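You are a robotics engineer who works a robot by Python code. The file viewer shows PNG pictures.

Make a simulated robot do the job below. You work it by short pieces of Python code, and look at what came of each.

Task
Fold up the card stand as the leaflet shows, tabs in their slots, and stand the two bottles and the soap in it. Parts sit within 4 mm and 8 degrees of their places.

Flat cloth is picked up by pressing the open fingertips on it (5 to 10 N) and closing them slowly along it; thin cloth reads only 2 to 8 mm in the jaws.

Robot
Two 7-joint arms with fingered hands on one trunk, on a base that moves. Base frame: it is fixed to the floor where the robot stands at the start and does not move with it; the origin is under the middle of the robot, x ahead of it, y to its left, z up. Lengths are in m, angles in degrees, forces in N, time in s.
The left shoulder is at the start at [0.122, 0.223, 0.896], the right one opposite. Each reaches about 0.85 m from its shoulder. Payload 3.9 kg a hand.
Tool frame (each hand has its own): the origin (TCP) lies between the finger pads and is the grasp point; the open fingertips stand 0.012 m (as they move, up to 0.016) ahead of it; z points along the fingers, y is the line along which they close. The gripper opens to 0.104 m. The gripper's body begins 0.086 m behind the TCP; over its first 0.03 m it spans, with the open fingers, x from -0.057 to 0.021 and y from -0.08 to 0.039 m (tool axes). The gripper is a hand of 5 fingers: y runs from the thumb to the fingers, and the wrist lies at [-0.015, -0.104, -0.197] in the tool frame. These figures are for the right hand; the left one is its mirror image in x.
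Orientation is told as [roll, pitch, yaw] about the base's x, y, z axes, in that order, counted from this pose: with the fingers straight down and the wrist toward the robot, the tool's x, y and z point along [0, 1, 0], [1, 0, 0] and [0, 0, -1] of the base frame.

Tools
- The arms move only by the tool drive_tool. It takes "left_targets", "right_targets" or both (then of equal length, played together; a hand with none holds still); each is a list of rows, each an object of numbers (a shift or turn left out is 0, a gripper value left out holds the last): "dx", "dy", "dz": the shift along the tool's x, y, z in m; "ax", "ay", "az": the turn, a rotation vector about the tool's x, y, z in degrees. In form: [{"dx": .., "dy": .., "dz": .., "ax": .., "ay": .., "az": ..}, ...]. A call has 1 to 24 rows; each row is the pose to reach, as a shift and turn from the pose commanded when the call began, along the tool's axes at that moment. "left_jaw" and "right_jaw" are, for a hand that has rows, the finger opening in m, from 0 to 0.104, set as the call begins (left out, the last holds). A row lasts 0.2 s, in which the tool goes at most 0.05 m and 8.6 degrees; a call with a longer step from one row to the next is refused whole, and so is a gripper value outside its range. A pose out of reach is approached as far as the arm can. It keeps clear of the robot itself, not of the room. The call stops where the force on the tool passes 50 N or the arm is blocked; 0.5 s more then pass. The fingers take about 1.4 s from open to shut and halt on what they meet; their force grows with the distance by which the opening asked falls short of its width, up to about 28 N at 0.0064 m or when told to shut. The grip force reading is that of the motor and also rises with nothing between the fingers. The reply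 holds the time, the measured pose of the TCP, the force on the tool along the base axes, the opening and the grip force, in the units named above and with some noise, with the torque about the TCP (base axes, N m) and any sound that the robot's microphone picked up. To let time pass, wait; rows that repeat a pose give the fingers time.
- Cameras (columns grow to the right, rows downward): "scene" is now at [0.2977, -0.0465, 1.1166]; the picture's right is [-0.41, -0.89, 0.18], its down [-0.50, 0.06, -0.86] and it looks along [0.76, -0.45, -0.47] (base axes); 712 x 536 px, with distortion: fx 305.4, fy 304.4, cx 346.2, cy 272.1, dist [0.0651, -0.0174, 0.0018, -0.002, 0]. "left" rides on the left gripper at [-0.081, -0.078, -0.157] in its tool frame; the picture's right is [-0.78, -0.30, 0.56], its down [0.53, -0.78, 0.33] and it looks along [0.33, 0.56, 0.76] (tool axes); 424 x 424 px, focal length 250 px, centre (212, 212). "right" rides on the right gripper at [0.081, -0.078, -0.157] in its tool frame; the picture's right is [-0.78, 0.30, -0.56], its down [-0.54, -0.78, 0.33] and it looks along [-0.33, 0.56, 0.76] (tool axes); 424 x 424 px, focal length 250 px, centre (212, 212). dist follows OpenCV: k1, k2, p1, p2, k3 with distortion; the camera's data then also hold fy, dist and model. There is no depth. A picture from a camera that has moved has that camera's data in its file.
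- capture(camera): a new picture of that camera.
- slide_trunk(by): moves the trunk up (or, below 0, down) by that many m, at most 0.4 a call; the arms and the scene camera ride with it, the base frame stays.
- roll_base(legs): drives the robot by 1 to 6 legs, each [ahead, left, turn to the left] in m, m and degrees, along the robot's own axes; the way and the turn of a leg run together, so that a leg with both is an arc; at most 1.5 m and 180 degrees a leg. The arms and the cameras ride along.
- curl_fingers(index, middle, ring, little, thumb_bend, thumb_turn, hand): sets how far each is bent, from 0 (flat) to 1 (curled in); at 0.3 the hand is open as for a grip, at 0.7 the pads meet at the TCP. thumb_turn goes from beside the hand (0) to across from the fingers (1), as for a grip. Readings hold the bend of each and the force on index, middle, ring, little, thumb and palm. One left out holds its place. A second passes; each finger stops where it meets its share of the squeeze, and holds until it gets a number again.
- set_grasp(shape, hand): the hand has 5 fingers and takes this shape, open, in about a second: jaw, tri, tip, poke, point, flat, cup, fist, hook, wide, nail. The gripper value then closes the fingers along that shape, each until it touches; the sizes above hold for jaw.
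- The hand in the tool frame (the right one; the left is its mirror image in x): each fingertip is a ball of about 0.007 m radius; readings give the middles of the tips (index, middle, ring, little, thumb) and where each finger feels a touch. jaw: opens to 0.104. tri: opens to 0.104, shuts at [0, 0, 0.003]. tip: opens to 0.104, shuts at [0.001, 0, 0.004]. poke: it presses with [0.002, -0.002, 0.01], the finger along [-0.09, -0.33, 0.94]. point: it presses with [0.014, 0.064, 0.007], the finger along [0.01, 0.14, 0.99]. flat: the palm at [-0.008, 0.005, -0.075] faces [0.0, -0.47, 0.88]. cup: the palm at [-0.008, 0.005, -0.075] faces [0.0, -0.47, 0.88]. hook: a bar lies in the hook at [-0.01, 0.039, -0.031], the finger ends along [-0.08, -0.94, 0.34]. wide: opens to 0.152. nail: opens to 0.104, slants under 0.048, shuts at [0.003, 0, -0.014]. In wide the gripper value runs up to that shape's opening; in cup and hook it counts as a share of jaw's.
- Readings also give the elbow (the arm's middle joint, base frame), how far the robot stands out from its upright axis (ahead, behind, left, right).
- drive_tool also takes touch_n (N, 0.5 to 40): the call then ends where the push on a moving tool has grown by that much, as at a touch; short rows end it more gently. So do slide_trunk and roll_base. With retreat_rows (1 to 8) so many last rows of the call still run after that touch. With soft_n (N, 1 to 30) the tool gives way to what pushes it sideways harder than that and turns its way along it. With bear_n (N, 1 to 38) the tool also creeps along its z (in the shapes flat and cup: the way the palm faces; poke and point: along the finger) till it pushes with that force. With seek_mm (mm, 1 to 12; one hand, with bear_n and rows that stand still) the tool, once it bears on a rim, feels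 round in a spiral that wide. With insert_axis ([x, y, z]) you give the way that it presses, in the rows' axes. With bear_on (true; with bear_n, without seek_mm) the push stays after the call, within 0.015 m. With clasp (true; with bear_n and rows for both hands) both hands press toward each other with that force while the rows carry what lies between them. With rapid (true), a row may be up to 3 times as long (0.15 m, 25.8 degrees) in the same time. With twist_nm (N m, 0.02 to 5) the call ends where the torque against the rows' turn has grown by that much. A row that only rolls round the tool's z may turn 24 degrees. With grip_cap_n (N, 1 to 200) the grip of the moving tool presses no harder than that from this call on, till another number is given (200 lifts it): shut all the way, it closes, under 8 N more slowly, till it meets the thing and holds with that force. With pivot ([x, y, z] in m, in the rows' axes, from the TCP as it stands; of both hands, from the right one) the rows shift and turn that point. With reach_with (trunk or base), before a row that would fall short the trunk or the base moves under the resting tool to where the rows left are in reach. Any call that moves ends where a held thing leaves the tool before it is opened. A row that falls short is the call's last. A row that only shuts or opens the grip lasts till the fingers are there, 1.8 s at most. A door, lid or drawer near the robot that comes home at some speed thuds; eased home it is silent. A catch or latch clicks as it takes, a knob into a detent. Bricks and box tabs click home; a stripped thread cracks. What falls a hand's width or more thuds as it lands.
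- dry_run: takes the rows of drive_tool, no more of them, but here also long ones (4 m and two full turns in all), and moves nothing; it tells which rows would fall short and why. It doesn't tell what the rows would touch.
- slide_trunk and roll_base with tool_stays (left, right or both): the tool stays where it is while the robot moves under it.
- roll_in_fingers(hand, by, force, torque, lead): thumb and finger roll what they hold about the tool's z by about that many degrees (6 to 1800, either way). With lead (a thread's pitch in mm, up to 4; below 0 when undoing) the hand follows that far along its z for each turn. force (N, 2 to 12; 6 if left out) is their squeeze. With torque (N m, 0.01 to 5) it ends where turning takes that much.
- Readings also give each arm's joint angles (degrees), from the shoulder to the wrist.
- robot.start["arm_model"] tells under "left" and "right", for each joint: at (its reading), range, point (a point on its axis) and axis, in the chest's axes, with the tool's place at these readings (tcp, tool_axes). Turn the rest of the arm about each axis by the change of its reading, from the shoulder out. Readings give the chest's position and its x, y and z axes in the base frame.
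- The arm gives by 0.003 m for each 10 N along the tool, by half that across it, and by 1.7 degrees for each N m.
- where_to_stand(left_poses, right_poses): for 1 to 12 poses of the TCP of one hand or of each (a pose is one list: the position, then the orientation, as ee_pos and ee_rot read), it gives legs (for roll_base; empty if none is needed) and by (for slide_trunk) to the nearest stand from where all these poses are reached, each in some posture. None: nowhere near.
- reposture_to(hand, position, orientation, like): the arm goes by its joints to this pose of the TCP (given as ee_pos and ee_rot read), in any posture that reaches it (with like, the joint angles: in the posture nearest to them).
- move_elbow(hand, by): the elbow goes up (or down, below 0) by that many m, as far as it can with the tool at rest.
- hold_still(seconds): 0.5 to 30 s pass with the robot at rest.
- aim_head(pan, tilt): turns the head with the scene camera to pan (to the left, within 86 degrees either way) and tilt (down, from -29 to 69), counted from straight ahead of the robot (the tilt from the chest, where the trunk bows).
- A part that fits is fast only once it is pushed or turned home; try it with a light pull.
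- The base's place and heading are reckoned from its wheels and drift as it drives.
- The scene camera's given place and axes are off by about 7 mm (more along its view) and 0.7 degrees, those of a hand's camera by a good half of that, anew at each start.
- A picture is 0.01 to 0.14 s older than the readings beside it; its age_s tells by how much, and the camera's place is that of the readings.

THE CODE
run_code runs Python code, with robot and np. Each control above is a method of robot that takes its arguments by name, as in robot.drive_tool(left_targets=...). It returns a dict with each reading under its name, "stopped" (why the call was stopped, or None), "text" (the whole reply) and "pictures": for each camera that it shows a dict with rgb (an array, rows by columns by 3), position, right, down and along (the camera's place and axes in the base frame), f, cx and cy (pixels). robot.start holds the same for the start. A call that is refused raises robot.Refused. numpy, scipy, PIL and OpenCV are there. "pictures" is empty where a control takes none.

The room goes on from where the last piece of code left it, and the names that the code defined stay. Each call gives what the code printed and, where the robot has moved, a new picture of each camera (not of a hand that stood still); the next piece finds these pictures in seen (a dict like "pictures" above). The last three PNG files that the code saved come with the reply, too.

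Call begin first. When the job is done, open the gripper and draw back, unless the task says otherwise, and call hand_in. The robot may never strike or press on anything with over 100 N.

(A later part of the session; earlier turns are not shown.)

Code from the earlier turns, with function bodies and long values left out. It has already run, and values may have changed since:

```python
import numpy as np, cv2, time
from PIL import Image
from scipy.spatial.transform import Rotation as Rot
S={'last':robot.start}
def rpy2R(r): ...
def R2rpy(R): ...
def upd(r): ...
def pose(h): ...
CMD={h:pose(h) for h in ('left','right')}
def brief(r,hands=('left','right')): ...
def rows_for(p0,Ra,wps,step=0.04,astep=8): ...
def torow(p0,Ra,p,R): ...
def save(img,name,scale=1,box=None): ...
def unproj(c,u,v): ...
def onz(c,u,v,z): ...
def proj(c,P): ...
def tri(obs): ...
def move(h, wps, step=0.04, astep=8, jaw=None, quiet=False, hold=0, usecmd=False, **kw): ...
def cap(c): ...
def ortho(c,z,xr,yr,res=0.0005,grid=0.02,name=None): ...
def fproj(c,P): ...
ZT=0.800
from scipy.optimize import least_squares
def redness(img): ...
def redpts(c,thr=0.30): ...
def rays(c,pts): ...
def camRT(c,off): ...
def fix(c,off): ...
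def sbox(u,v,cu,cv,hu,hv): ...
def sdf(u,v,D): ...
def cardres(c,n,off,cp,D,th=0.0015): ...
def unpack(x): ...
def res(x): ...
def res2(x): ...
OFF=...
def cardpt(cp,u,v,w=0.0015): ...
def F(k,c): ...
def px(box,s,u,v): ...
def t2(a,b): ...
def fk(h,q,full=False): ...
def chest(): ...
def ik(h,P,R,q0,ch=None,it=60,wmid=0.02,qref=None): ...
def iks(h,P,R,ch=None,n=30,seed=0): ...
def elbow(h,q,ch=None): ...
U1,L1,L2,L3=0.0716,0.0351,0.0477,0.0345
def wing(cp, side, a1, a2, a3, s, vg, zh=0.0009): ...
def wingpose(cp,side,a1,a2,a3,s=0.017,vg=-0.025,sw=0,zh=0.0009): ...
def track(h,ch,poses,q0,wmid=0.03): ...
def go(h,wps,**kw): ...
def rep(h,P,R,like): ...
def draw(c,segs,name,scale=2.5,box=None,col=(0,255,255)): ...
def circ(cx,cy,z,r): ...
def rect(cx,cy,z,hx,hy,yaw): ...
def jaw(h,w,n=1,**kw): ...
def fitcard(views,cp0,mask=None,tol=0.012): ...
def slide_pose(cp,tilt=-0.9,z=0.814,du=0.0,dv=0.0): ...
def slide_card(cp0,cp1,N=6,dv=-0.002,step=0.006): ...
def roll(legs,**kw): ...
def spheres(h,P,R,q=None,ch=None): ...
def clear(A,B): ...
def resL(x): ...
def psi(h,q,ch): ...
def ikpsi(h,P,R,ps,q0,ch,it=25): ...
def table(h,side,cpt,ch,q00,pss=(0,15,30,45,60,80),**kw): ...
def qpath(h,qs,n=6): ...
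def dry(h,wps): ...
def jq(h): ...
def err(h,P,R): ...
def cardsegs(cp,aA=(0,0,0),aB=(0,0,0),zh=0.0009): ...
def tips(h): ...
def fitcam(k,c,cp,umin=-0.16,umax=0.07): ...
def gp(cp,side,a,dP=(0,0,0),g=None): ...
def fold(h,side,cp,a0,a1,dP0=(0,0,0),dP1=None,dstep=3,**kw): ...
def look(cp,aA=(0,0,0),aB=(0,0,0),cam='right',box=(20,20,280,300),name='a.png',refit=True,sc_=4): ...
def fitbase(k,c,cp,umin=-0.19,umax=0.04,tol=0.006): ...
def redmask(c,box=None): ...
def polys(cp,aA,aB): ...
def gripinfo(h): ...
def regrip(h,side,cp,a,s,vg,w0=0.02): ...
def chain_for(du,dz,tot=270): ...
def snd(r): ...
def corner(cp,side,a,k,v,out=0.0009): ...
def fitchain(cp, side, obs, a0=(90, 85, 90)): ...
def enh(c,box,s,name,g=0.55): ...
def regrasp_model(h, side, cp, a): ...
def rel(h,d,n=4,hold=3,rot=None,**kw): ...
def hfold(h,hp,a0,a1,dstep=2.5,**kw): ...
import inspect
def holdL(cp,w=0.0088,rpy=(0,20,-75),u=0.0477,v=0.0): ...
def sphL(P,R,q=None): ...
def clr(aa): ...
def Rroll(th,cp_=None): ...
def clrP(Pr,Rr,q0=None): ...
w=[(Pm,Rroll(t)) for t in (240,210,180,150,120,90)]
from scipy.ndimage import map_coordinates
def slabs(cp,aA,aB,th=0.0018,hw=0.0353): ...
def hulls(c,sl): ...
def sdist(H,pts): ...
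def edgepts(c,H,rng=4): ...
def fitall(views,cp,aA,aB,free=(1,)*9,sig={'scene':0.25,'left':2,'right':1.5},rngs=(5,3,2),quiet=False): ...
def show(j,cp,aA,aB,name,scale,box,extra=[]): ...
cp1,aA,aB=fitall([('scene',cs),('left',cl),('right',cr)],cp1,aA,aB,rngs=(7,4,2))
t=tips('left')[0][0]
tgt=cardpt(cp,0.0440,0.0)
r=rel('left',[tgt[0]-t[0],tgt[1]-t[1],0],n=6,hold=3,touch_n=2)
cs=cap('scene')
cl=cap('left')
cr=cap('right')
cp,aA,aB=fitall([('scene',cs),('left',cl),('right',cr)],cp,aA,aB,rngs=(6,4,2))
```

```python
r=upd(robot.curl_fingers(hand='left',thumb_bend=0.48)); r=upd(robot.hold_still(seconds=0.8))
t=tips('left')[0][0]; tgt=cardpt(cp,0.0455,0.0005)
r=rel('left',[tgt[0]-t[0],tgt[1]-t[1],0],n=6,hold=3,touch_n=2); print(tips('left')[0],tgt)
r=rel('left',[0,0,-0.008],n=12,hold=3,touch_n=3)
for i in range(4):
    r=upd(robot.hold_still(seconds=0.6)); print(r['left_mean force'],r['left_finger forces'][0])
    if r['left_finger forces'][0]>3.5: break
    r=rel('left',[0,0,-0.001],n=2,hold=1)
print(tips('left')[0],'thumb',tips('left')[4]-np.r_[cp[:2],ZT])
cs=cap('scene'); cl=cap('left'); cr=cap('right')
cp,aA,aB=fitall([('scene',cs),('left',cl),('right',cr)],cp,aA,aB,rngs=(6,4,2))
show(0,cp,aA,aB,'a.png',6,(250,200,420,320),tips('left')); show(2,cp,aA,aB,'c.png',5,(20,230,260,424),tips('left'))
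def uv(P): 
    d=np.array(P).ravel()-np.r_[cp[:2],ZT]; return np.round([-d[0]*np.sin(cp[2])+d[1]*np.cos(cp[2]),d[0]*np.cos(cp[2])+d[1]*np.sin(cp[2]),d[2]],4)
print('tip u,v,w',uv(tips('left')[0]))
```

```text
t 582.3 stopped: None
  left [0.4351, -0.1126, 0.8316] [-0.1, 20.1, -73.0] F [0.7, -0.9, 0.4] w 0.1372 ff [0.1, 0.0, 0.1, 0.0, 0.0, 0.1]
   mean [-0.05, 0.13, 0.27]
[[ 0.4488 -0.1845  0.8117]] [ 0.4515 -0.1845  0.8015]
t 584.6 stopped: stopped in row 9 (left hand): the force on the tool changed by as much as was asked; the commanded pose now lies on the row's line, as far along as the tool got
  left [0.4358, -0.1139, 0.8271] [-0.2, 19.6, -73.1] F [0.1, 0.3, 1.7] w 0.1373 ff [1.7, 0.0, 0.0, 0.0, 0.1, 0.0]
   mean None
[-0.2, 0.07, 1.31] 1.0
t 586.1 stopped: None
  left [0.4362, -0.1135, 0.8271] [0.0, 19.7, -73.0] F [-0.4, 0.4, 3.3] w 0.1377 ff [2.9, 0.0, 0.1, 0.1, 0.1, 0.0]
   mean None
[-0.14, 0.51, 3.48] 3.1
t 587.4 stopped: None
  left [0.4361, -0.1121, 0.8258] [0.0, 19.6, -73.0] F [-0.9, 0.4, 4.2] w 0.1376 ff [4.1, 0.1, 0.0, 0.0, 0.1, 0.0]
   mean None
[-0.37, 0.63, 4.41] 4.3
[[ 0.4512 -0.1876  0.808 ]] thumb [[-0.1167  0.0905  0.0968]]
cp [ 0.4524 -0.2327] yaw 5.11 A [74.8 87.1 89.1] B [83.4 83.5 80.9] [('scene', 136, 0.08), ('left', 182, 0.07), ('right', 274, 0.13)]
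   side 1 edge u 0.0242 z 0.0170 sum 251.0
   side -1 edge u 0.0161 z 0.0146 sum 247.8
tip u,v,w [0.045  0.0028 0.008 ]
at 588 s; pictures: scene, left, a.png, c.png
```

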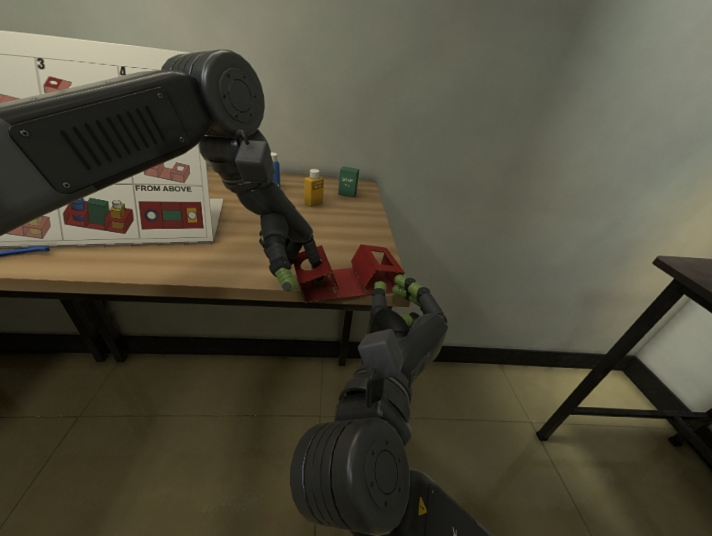

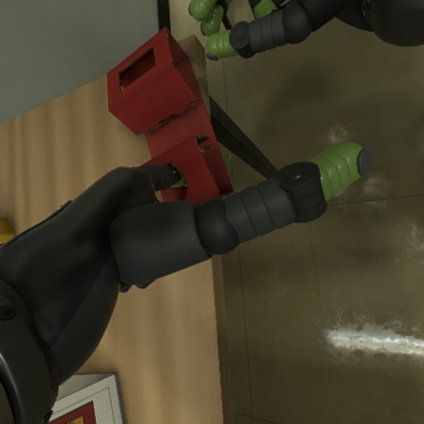

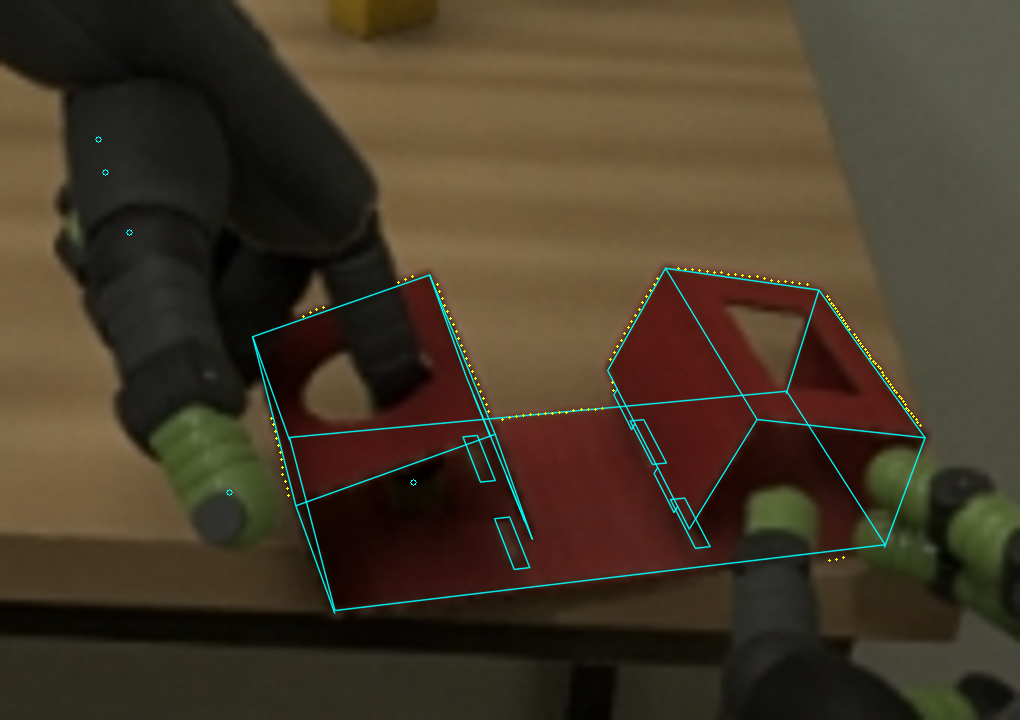

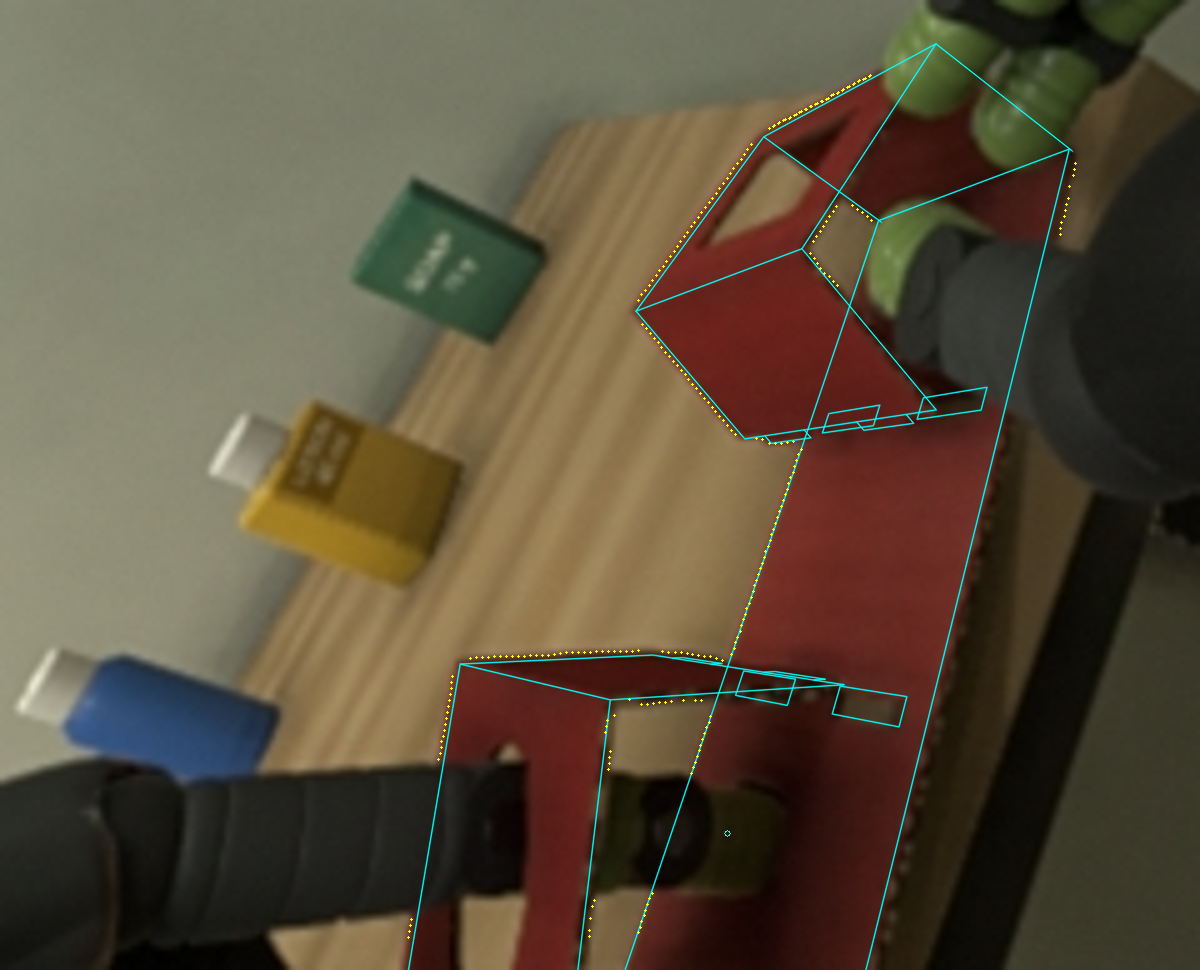

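```python
def gq(cp,side,a,s,vg,tilt,ny=0.0016,sw=0):
    P,d,n,ev=wing(cp,side,*a,s,vg)
    _,d2,n2,_=wing(cp,side,a[0],a[1],a[2]-tilt,s,vg)
    y=-n2; z=ev*np.cos(np.radians(sw))+d2*np.sin(np.radians(sw))
    return P-n*ny,np.stack([np.cross(y,z),y,z],1)
qn=np.array(S['last']['right_joint angles'])
for sw in (0,6,10):
    print(sw,[clrP(*gq(cp,1,a_,0.0135,-0.0255,-6,sw=sw),qn) for a_ in (aA,(90,90,90))])
P,R=gq(cp,1,aA,0.0135,-0.0255,-6,sw=6); print(P,R2rpy(R))
ev=np.array([np.cos(cp[2]),np.sin(cp[2]),0])
r=jaw('right',0.014,n=2)
p0,R0=pose('right')
w=[(np.array([0.385,-0.245,0.84]),R),(P-0.032*ev,R)]
r=go('right',w,step=0.01,astep=5,hold=2,touch_n=3); print(err('right',*w[-1])); jq('right')
cs=cap('scene'); cl=cap('left'); cr=cap('right')
cp,aA,aB=fitall([('scene',cs),('left',cl),('right',cr)],cp,aA,aB,rngs=(6,4,2))
show(1,cp,aA,aB,'b.png',4,(80,20,380,260),tips('right')); show(2,cp,aA,aB,'c.png',5,(90,190,330,424),tips('right'))
```

```text
0 [(0.01, 14, 0), (0.016, 13, 0)]
6 [(0.01, 14, 0), (0.016, 13, 0)]
10 [(0.01, 14, 0), (0.016, 13, 0)]
[ 0.4244 -0.2055  0.8374] [ 84.     -13.0243 -84.8851]
t 588.6 stopped: None
  right [0.384, -0.2747, 0.8463] [89.6, 0.1, -87.5] F [0.1, 0.3, -0.6] w 0.0137 ff [0.0, 0.0, 0.1, 0.0, 0.1, 0.0]
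t 596.6 stopped: None
  right [0.3193, -0.2853, 0.833] [-5.0, 2.4, 13.3] F [0.1, 0.1, 0.2] w 0.0138 ff [0.0, 0.1, 0.0, 0.0, 0.0, 0.0]
(array([-73.2, -76.9,  -4.4]), array([ 8.7, -1.4, 11.3]))
  q [108.8, 45.8, -53.8, 117.3, 69.7, -102.9, 46.0] elbow [0.1294, -0.5466, 0.8827] psi 67
cp [ 0.4527 -0.2344] yaw 5.01 A [73.1 88.6 90.1] B [85.3 81.5 80.6] [('scene', 110, 0.09), ('left', 204, 0.06), ('right', 244, 0.1)]
   side 1 edge u 0.0258 z 0.0167 sum 251.8
   side -1 edge u 0.0148 z 0.0149 sum 247.4
at 597 s; pictures: scene, right, b.png, c.png
```

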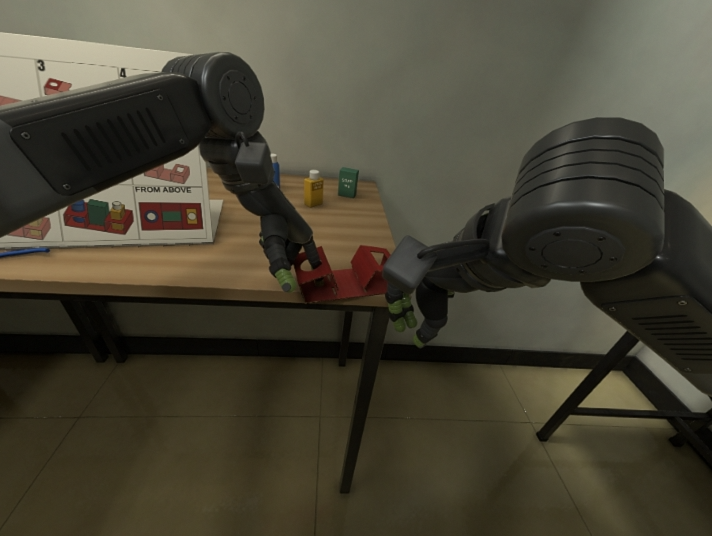

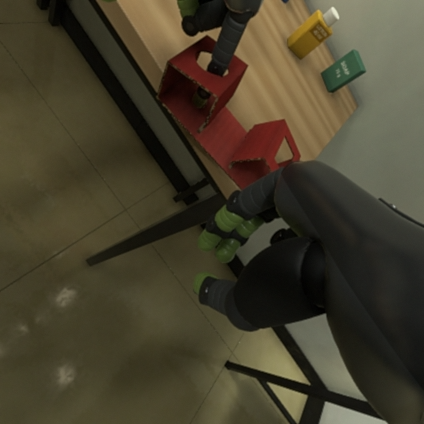

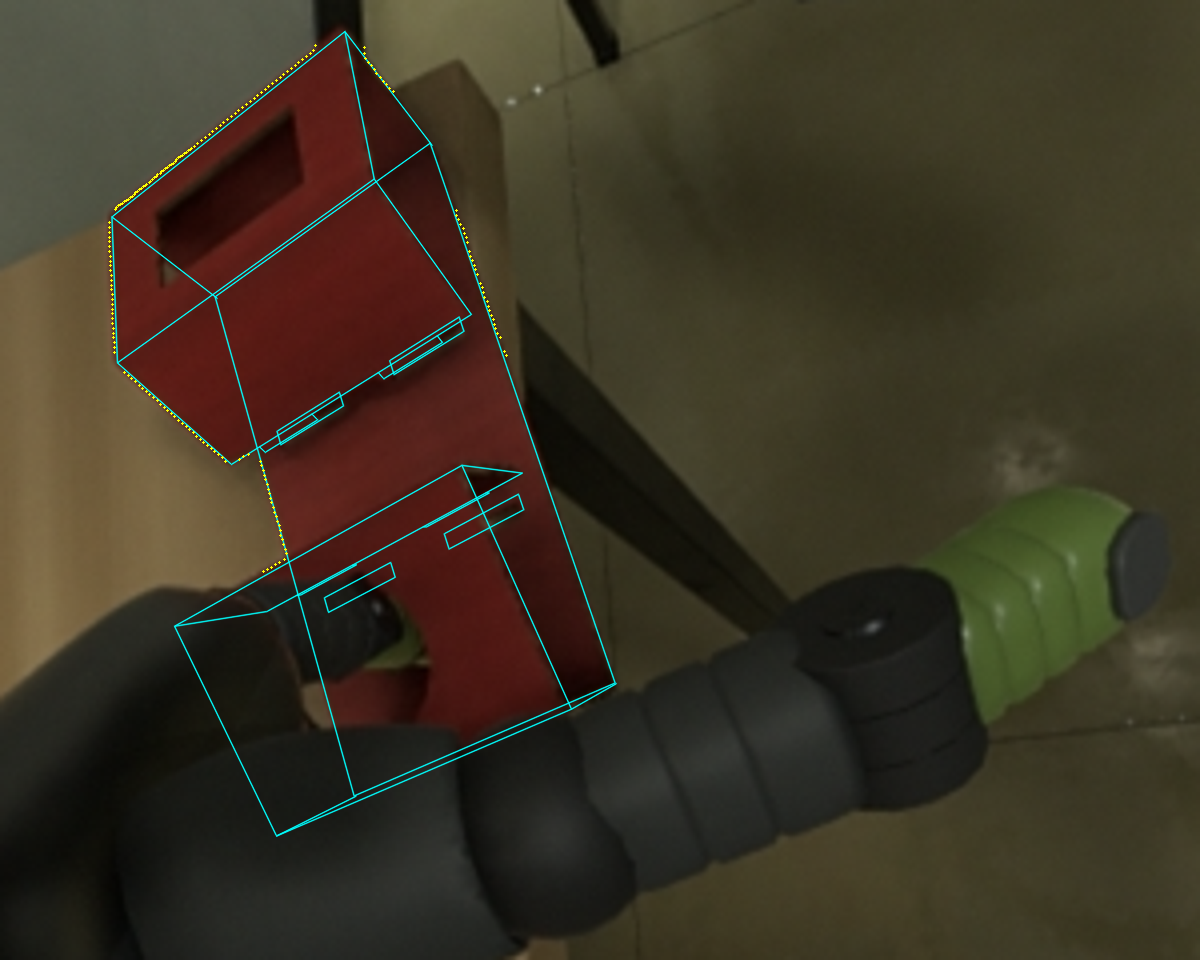

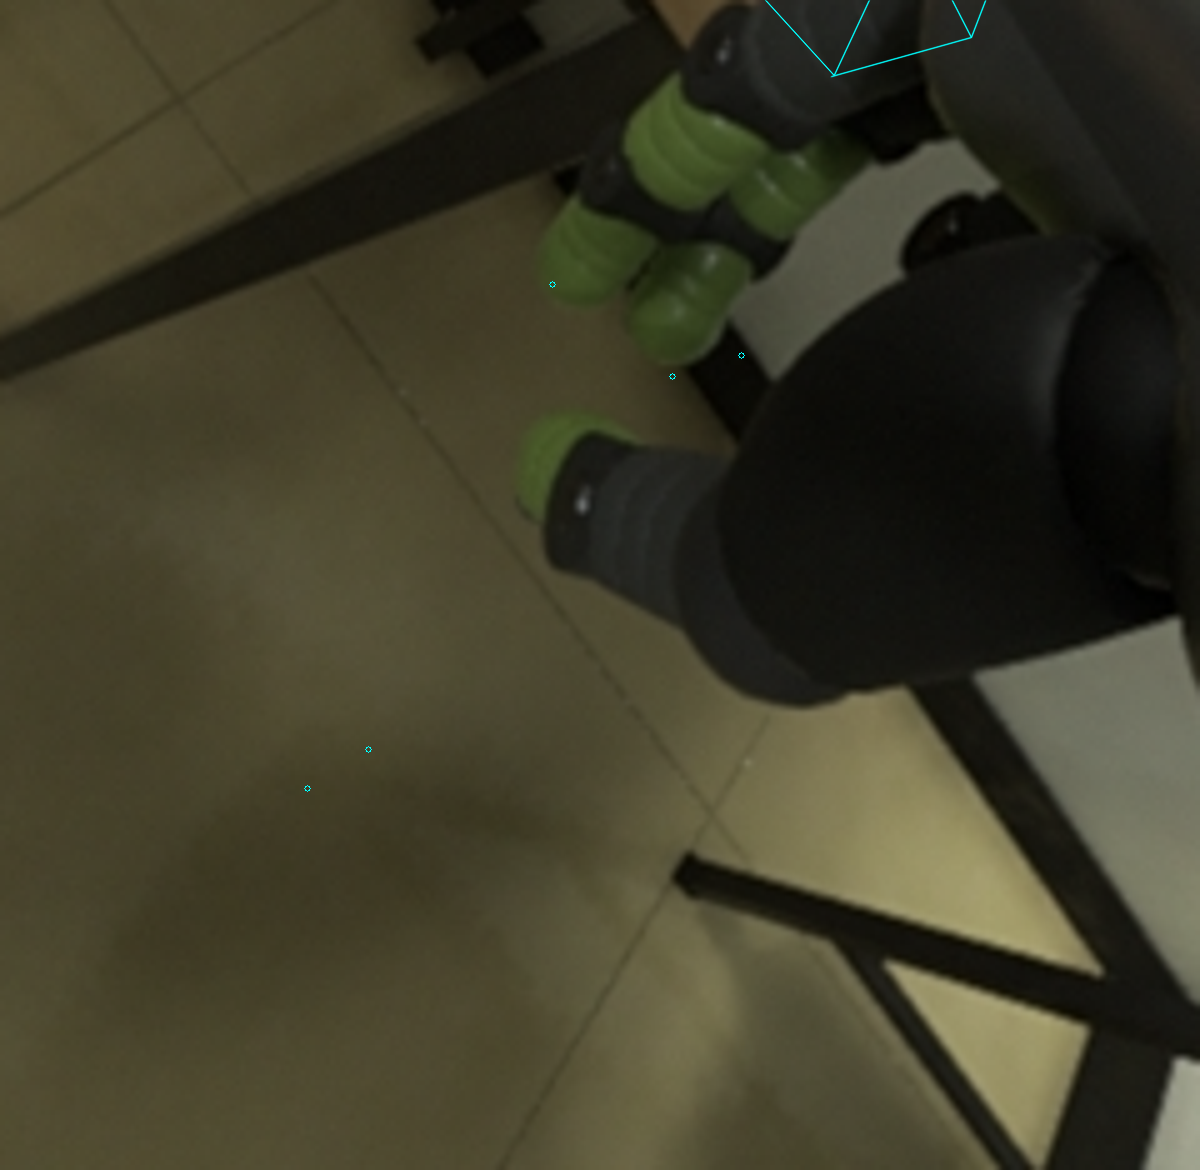

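```python
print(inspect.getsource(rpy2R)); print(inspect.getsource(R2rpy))
R0=np.array([[0,1,0],[1,0,0],[0,0,-1.]])
import types,dis
used=set()
def walk(co):
    for i in dis.get_instructions(co):
        if i.opname=='LOAD_GLOBAL': used.add(i.argval)
    for k in co.co_consts:
        if isinstance(k,types.CodeType): walk(k)
for n_,f_ in list(globals().items()):
    if isinstance(f_,types.FunctionType) and f_.__globals__ is globals(): walk(f_.__code__)
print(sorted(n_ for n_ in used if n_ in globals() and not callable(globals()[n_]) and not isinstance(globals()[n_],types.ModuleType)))
for h_ in CMD: CMD[h_]=pose(h_)
Pk,Rk=fk('right',np.array(S['last']['right_joint angles'])); cP_,cR_=chest()
print(cP_+cR_@Pk,pose('right')[0],np.degrees(Rot.from_matrix(cR_@Rk@pose('right')[1].T).as_rotvec()))
brief(S['last'])
```

```text
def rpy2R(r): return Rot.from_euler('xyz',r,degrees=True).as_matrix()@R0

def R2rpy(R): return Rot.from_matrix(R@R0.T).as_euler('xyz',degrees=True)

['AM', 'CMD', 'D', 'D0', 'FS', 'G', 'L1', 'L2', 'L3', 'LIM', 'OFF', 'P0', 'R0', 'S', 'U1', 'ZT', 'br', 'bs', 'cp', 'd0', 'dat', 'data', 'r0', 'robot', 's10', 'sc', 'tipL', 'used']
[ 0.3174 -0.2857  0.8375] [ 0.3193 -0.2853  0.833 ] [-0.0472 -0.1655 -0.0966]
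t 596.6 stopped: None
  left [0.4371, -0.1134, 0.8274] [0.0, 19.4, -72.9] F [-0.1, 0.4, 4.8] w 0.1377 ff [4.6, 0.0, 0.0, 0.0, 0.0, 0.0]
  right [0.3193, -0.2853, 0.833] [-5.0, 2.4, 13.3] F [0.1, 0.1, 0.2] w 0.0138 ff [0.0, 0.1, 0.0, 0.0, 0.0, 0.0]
at 597 s; pictures: none, as the robot has not moved
```

```python
qn=np.array([58.1,12.9,-42.0,124.8,-52.8,-99.2,134.9])
Pg,Rg=gq(cp,1,aA,0.0135,-0.0255,-6,sw=6); ev=np.array([np.cos(cp[2]),np.sin(cp[2]),0])
w=[(np.array([0.36,-0.275,0.845]),Rroll(90))]
print(dry('right',w))
pa,Ra_=pose('right'); rows=rows_for(pa,Ra_,w,0.02,6)
qs,ok=track('right',chest(),rows,np.array(S['last']['right_joint angles'])); print(ok,len(rows),np.round(qs[-1]))
for (p_,R_),q_ in list(zip(rows,qs))[::3]:
    sp=spheres('right',p_,R_,q_); print(np.round(p_,3),'maxx %.3f'%(sp[0][:,0]+sp[1]).max(),clrP(p_,R_,q_))
```

```text
every row is in reach
True 22 [ 41.  -6. -28. 130. -63. -76. 120.]
[ 0.321 -0.285  0.834] maxx 0.367 (0.091, 4, 9)
[ 0.327 -0.283  0.835] maxx 0.364 (0.103, 4, 9)
[ 0.332 -0.282  0.837] maxx 0.360 (0.115, 4, 9)
[ 0.338 -0.281  0.838] maxx 0.356 (0.123, 15, 3)
[ 0.343 -0.279  0.84 ] maxx 0.357 (0.117, 15, 3)
[ 0.349 -0.278  0.842] maxx 0.363 (0.11, 15, 3)
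[ 0.354 -0.276  0.843] maxx 0.368 (0.101, 15, 4)
[ 0.36  -0.275  0.845] maxx 0.374 (0.088, 15, 4)
at 597 s; pictures: scene
```

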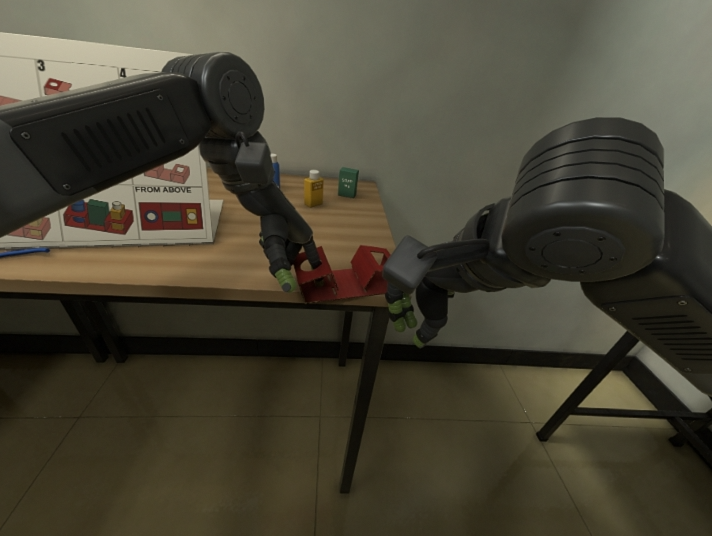

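```python
r=move('right',w,step=0.02,astep=6,hold=2); jq('right'); print(err('right',*w[-1]))
if np.abs(err('right',*w[-1])[0]).max()<4:
    w=[(np.array([0.38,-0.245,0.84]),Rg),(Pg-0.032*ev,Rg)]
    r=go('right',w,step=0.01,astep=5,hold=2,touch_n=3); print(err('right',*w[-1])); jq('right')
cs=cap('scene'); cl=cap('left'); cr=cap('right')
cp,aA,aB=fitall([('scene',cs),('left',cl),('right',cr)],cp,aA,aB,rngs=(6,4,2))
show(1,cp,aA,aB,'b.png',4,(80,20,380,260),tips('right')); show(2,cp,aA,aB,'c.png',5,(90,190,330,424),tips('right'))
```

```text
t 601.9 stopped: None
  right [0.3582, -0.2741, 0.845] [90.2, 0.1, -84.9] F [0.1, -0.6, -0.3] w 0.0138 ff [0.0, 0.0, 0.0, 0.1, 0.0, 0.0]
  q [62.0, 20.6, -49.8, 130.8, -48.3, -106.8, 139.6] elbow [0.0936, -0.4238, 0.6533] psi 41
(array([-1.8,  0.9,  0. ]), array([ 0.1, -0.2,  0.1]))
t 606.6 stopped: None
  right [0.3941, -0.2088, 0.8366] [83.9, -12.4, -85.2] F [0.3, -0.1, 0.0] w 0.0138 ff [0.0, 0.0, 0.0, 0.1, 0.1, 0.0]
(array([ 1.4, -0.1, -0.6]), array([-0.2,  0.1, -0.2]))
  q [63.5, 8.7, -51.8, 117.5, -56.4, -102.0, 126.5] elbow [0.1075, -0.3569, 0.6464] psi 36
cp [ 0.4533 -0.2331] yaw 4.88 A [75.1 87.2 96. ] B [83.  83.7 80.7] [('scene', 151, 0.09), ('left', 198, 0.08), ('right', 191, 0.07)]
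   side 1 edge u 0.0282 z 0.0155 sum 258.3
   side -1 edge u 0.0162 z 0.0148 sum 247.4
at 607 s; pictures: scene, right, b.png, c.png
```

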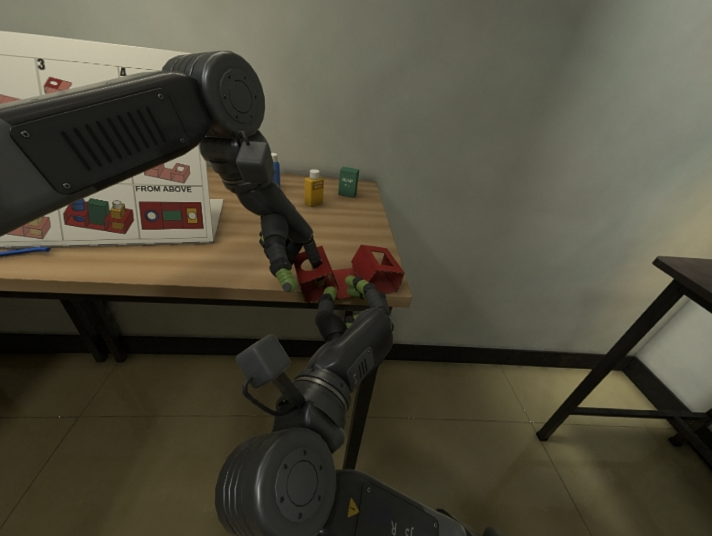

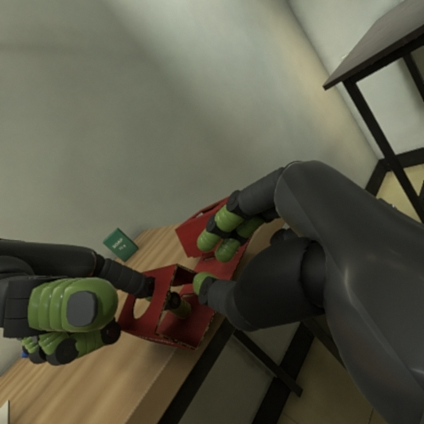

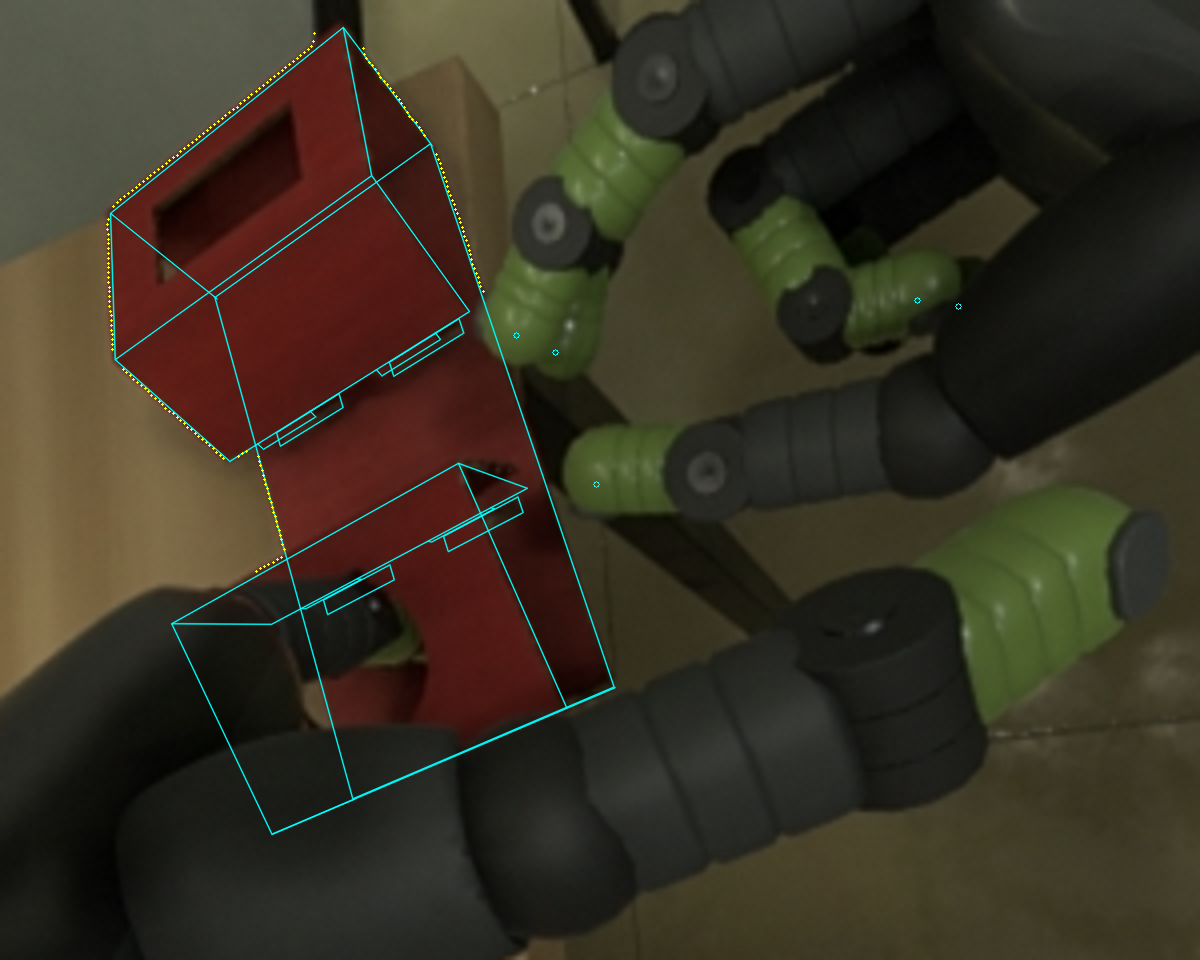

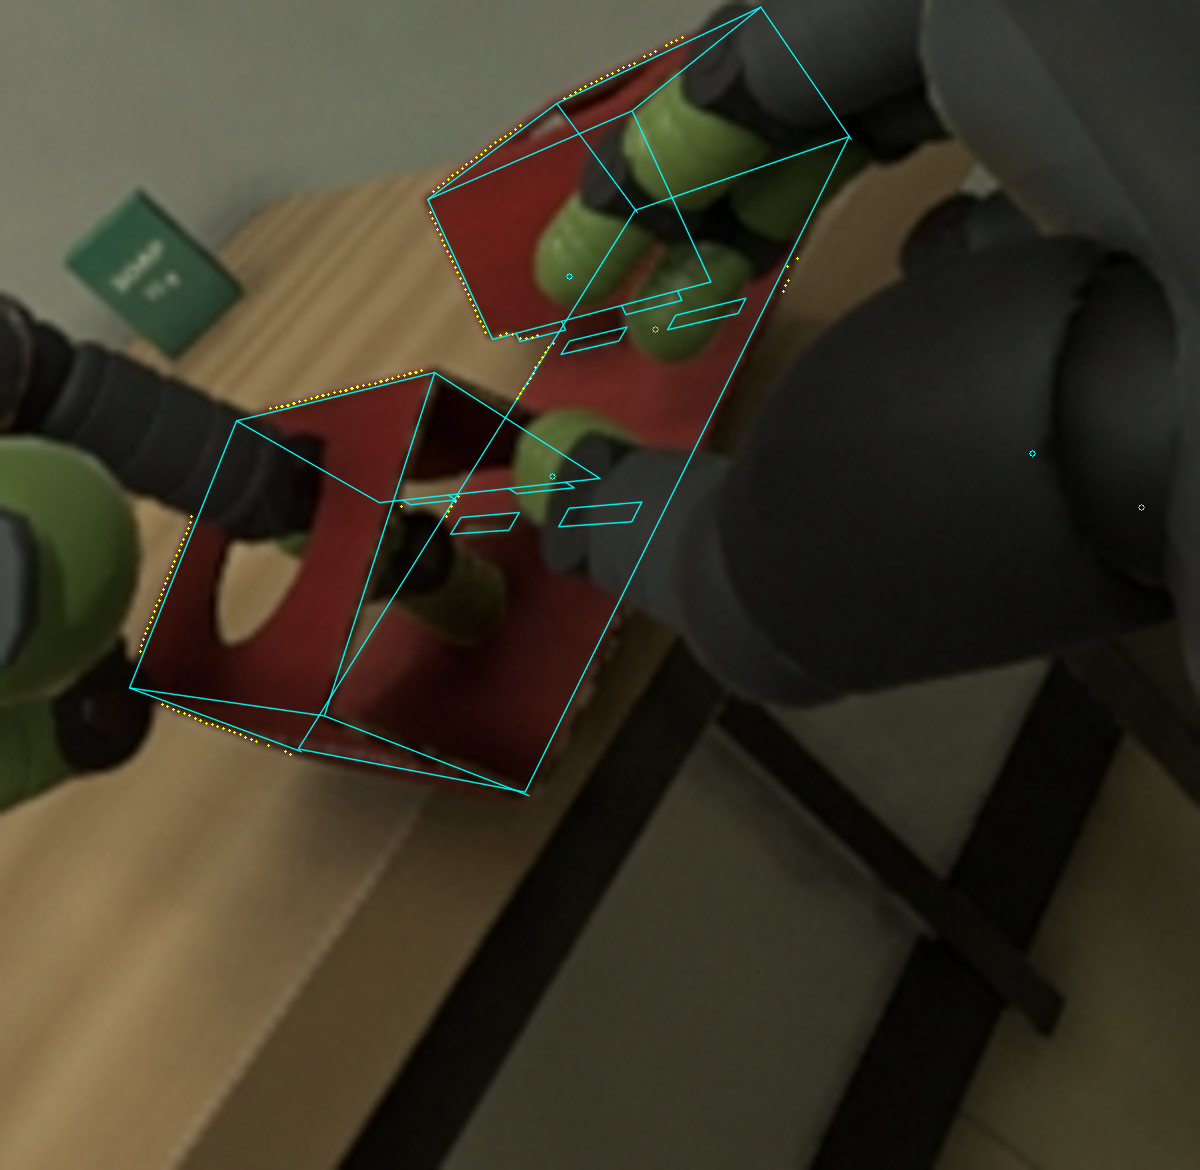

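```python
aA=(75.0,87.2,89.3)
Pg,Rg=gq(cp,1,aA,0.0135,-0.0245,-6,sw=6)
r=move('right',[(Pg-0.02*ev,Rg),(Pg,Rg)],step=0.003,hold=3,touch_n=2); print(err('right',Pg,Rg))
cs=cap('scene'); cl=cap('left'); cr=cap('right')
cp2,a2,b2=fitall([('scene',cs),('left',cl),('right',cr)],cp,aA,aB,rngs=(6,4,2))
show(1,cp2,a2,b2,'b.png',4,(80,20,380,260),tips('right')); show(2,cp2,a2,b2,'c.png',5,(90,190,330,424),tips('right'))
print([uv(t) for t in tips('right')],S['last']['left_finger forces'])
```

```text
t 609.8 stopped: None
  right [0.4252, -0.2073, 0.8369] [83.9, -12.4, -85.2] F [-0.2, -1.1, 0.2] w 0.0138 ff [0.0, 0.0, 0.0, 0.0, 0.0, 0.0]
(array([-1.1, -1.5, -0.2]), array([ 0.1,  0.1, -0.1]))
cp [ 0.4529 -0.2336] yaw 4.90 A [74.2 87.6 93.3] B [84.2 82.6 80.7] [('scene', 141, 0.1), ('left', 181, 0.06), ('right', 121, 0.08)]
   side 1 edge u 0.0270 z 0.0163 sum 255.1
   side -1 edge u 0.0155 z 0.0148 sum 247.5
[array([ 0.0162, -0.0211,  0.0473]), array([ 0.0125, -0.0228,  0.0309]), array([ 0.0307, -0.0845,  0.0162]), array([ 0.0303, -0.0915,  0.0055]), array([ 0.0423, -0.0228,  0.0339])] [3.3, 0.1, 0.0, 0.0, 0.1, 0.0]
at 610 s; pictures: scene, right, b.png, c.png
```

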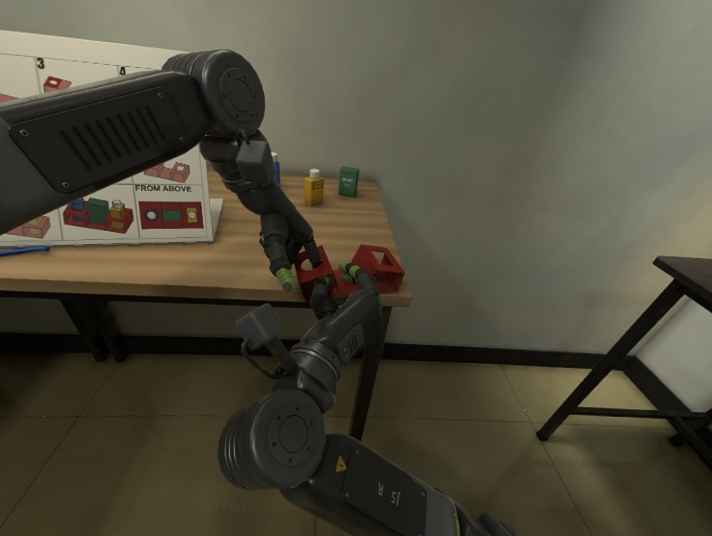

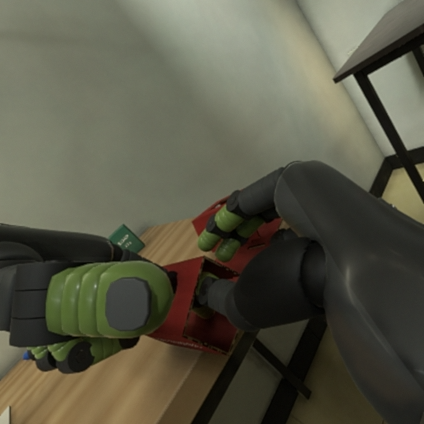

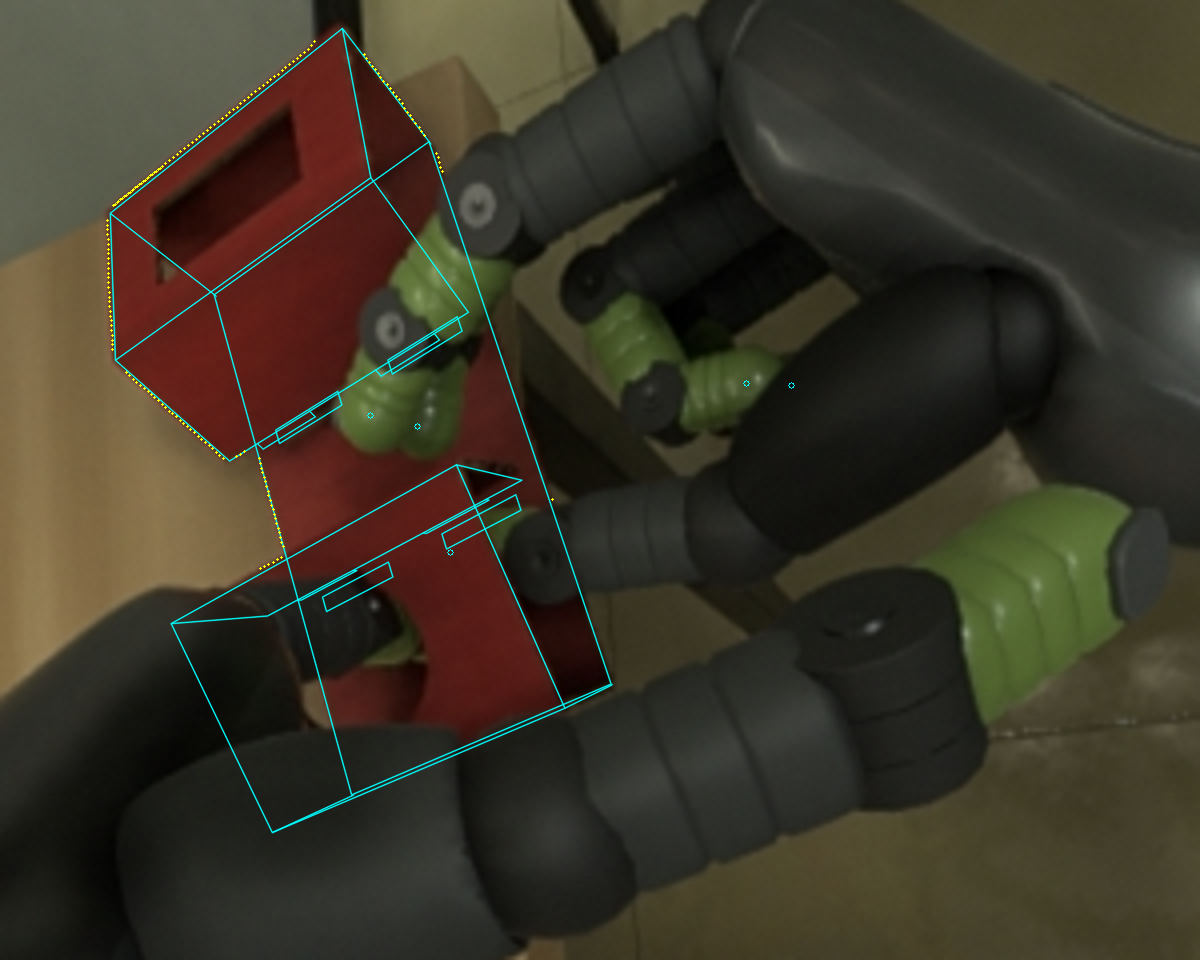

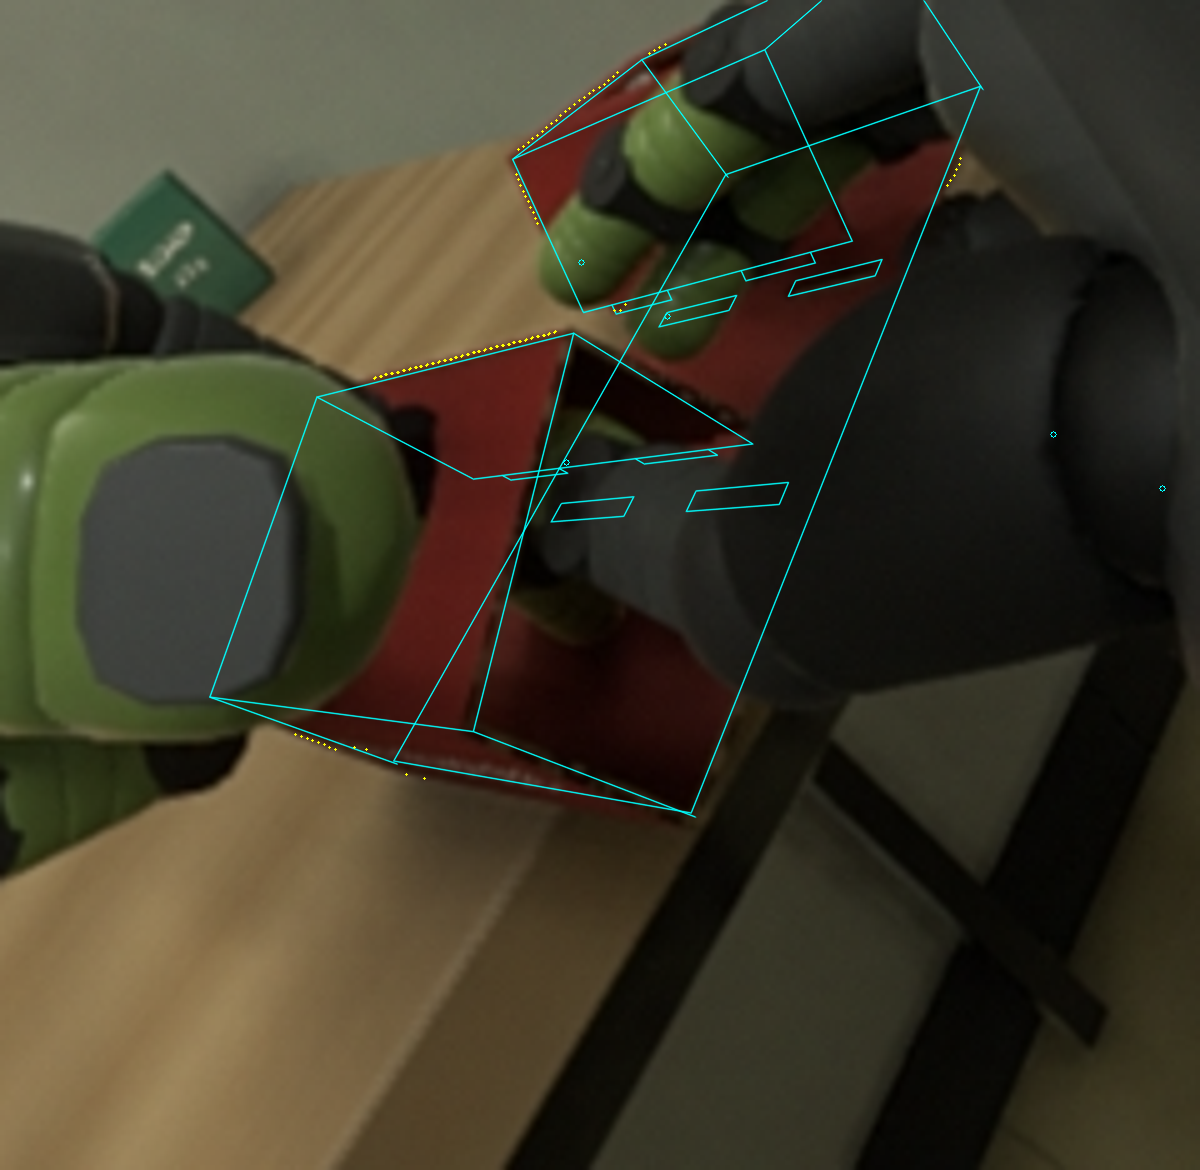

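```python
r=upd(robot.drive_tool(right_targets=[{}]*4,right_jaw=0.0,grip_cap_n=12)); brief(r); gripinfo('right'); print(r.get('right_mean force'),r.get('left_mean force'))
cs=cap('scene'); cl=cap('left'); cr=cap('right')
cp2,a2,b2=fitall([('scene',cs),('left',cl),('right',cr)],cp,aA,aB,rngs=(6,4,2))
show(0,cp2,a2,b2,'a.png',8,(280,230,420,320),tips('right'));show(1,cp2,a2,b2,'b.png',6,(120,100,280,220),tips('right')); show(2,cp2,a2,b2,'c.png',7,(130,220,270,370),tips('right'))
tt=[uv(t) for t in tips('right')]; print(tt, 'wall angle from tips %.1f'%(np.degrees(np.arctan2(tt[1][2]-tt[0][2],tt[1][0]-tt[0][0]))%360))
```

```text
t 611.8 stopped: None
  left [0.4368, -0.113, 0.8274] [0.0, 19.6, -73.1] F [-0.9, 0.2, 2.6] w 0.1378 ff [3.4, 0.0, 0.0, 0.1, 0.1, 0.0]
  right [0.4254, -0.2073, 0.8368] [83.9, -12.4, -85.2] F [1.0, 0.0, 0.1] w 0.0 ff [5.2, 4.7, 0.0, 0.1, 10.2, 0.0]
tips [[0.0076, 0.0039, 0.0038], [-0.009, 0.0062, 0.0042], [0.001, -0.0068, 0.0022]] tilt 7.9 ny 0.0009
[0.4, -0.07, -0.02] [-0.09, 0.54, 3.22]
cp [ 0.4528 -0.2334] yaw 4.96 A [77.4 84.2 96.2] B [83.5 83.2 80.7] [('scene', 140, 0.09), ('left', 181, 0.06), ('right', 141, 0.09)]
   side 1 edge u 0.0267 z 0.0165 sum 257.8
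   side -1 edge u 0.0159 z 0.0149 sum 247.3
[array([ 0.0258, -0.021 ,  0.0446]), array([ 0.02  , -0.0224,  0.029 ]), array([ 0.0302, -0.0925,  0.0182]), array([ 0.0276, -0.0993,  0.0067]), array([ 0.0349, -0.0233,  0.0361])] wall angle from tips 249.6
at 612 s; pictures: scene, right, a.png, b.png, c.png
```

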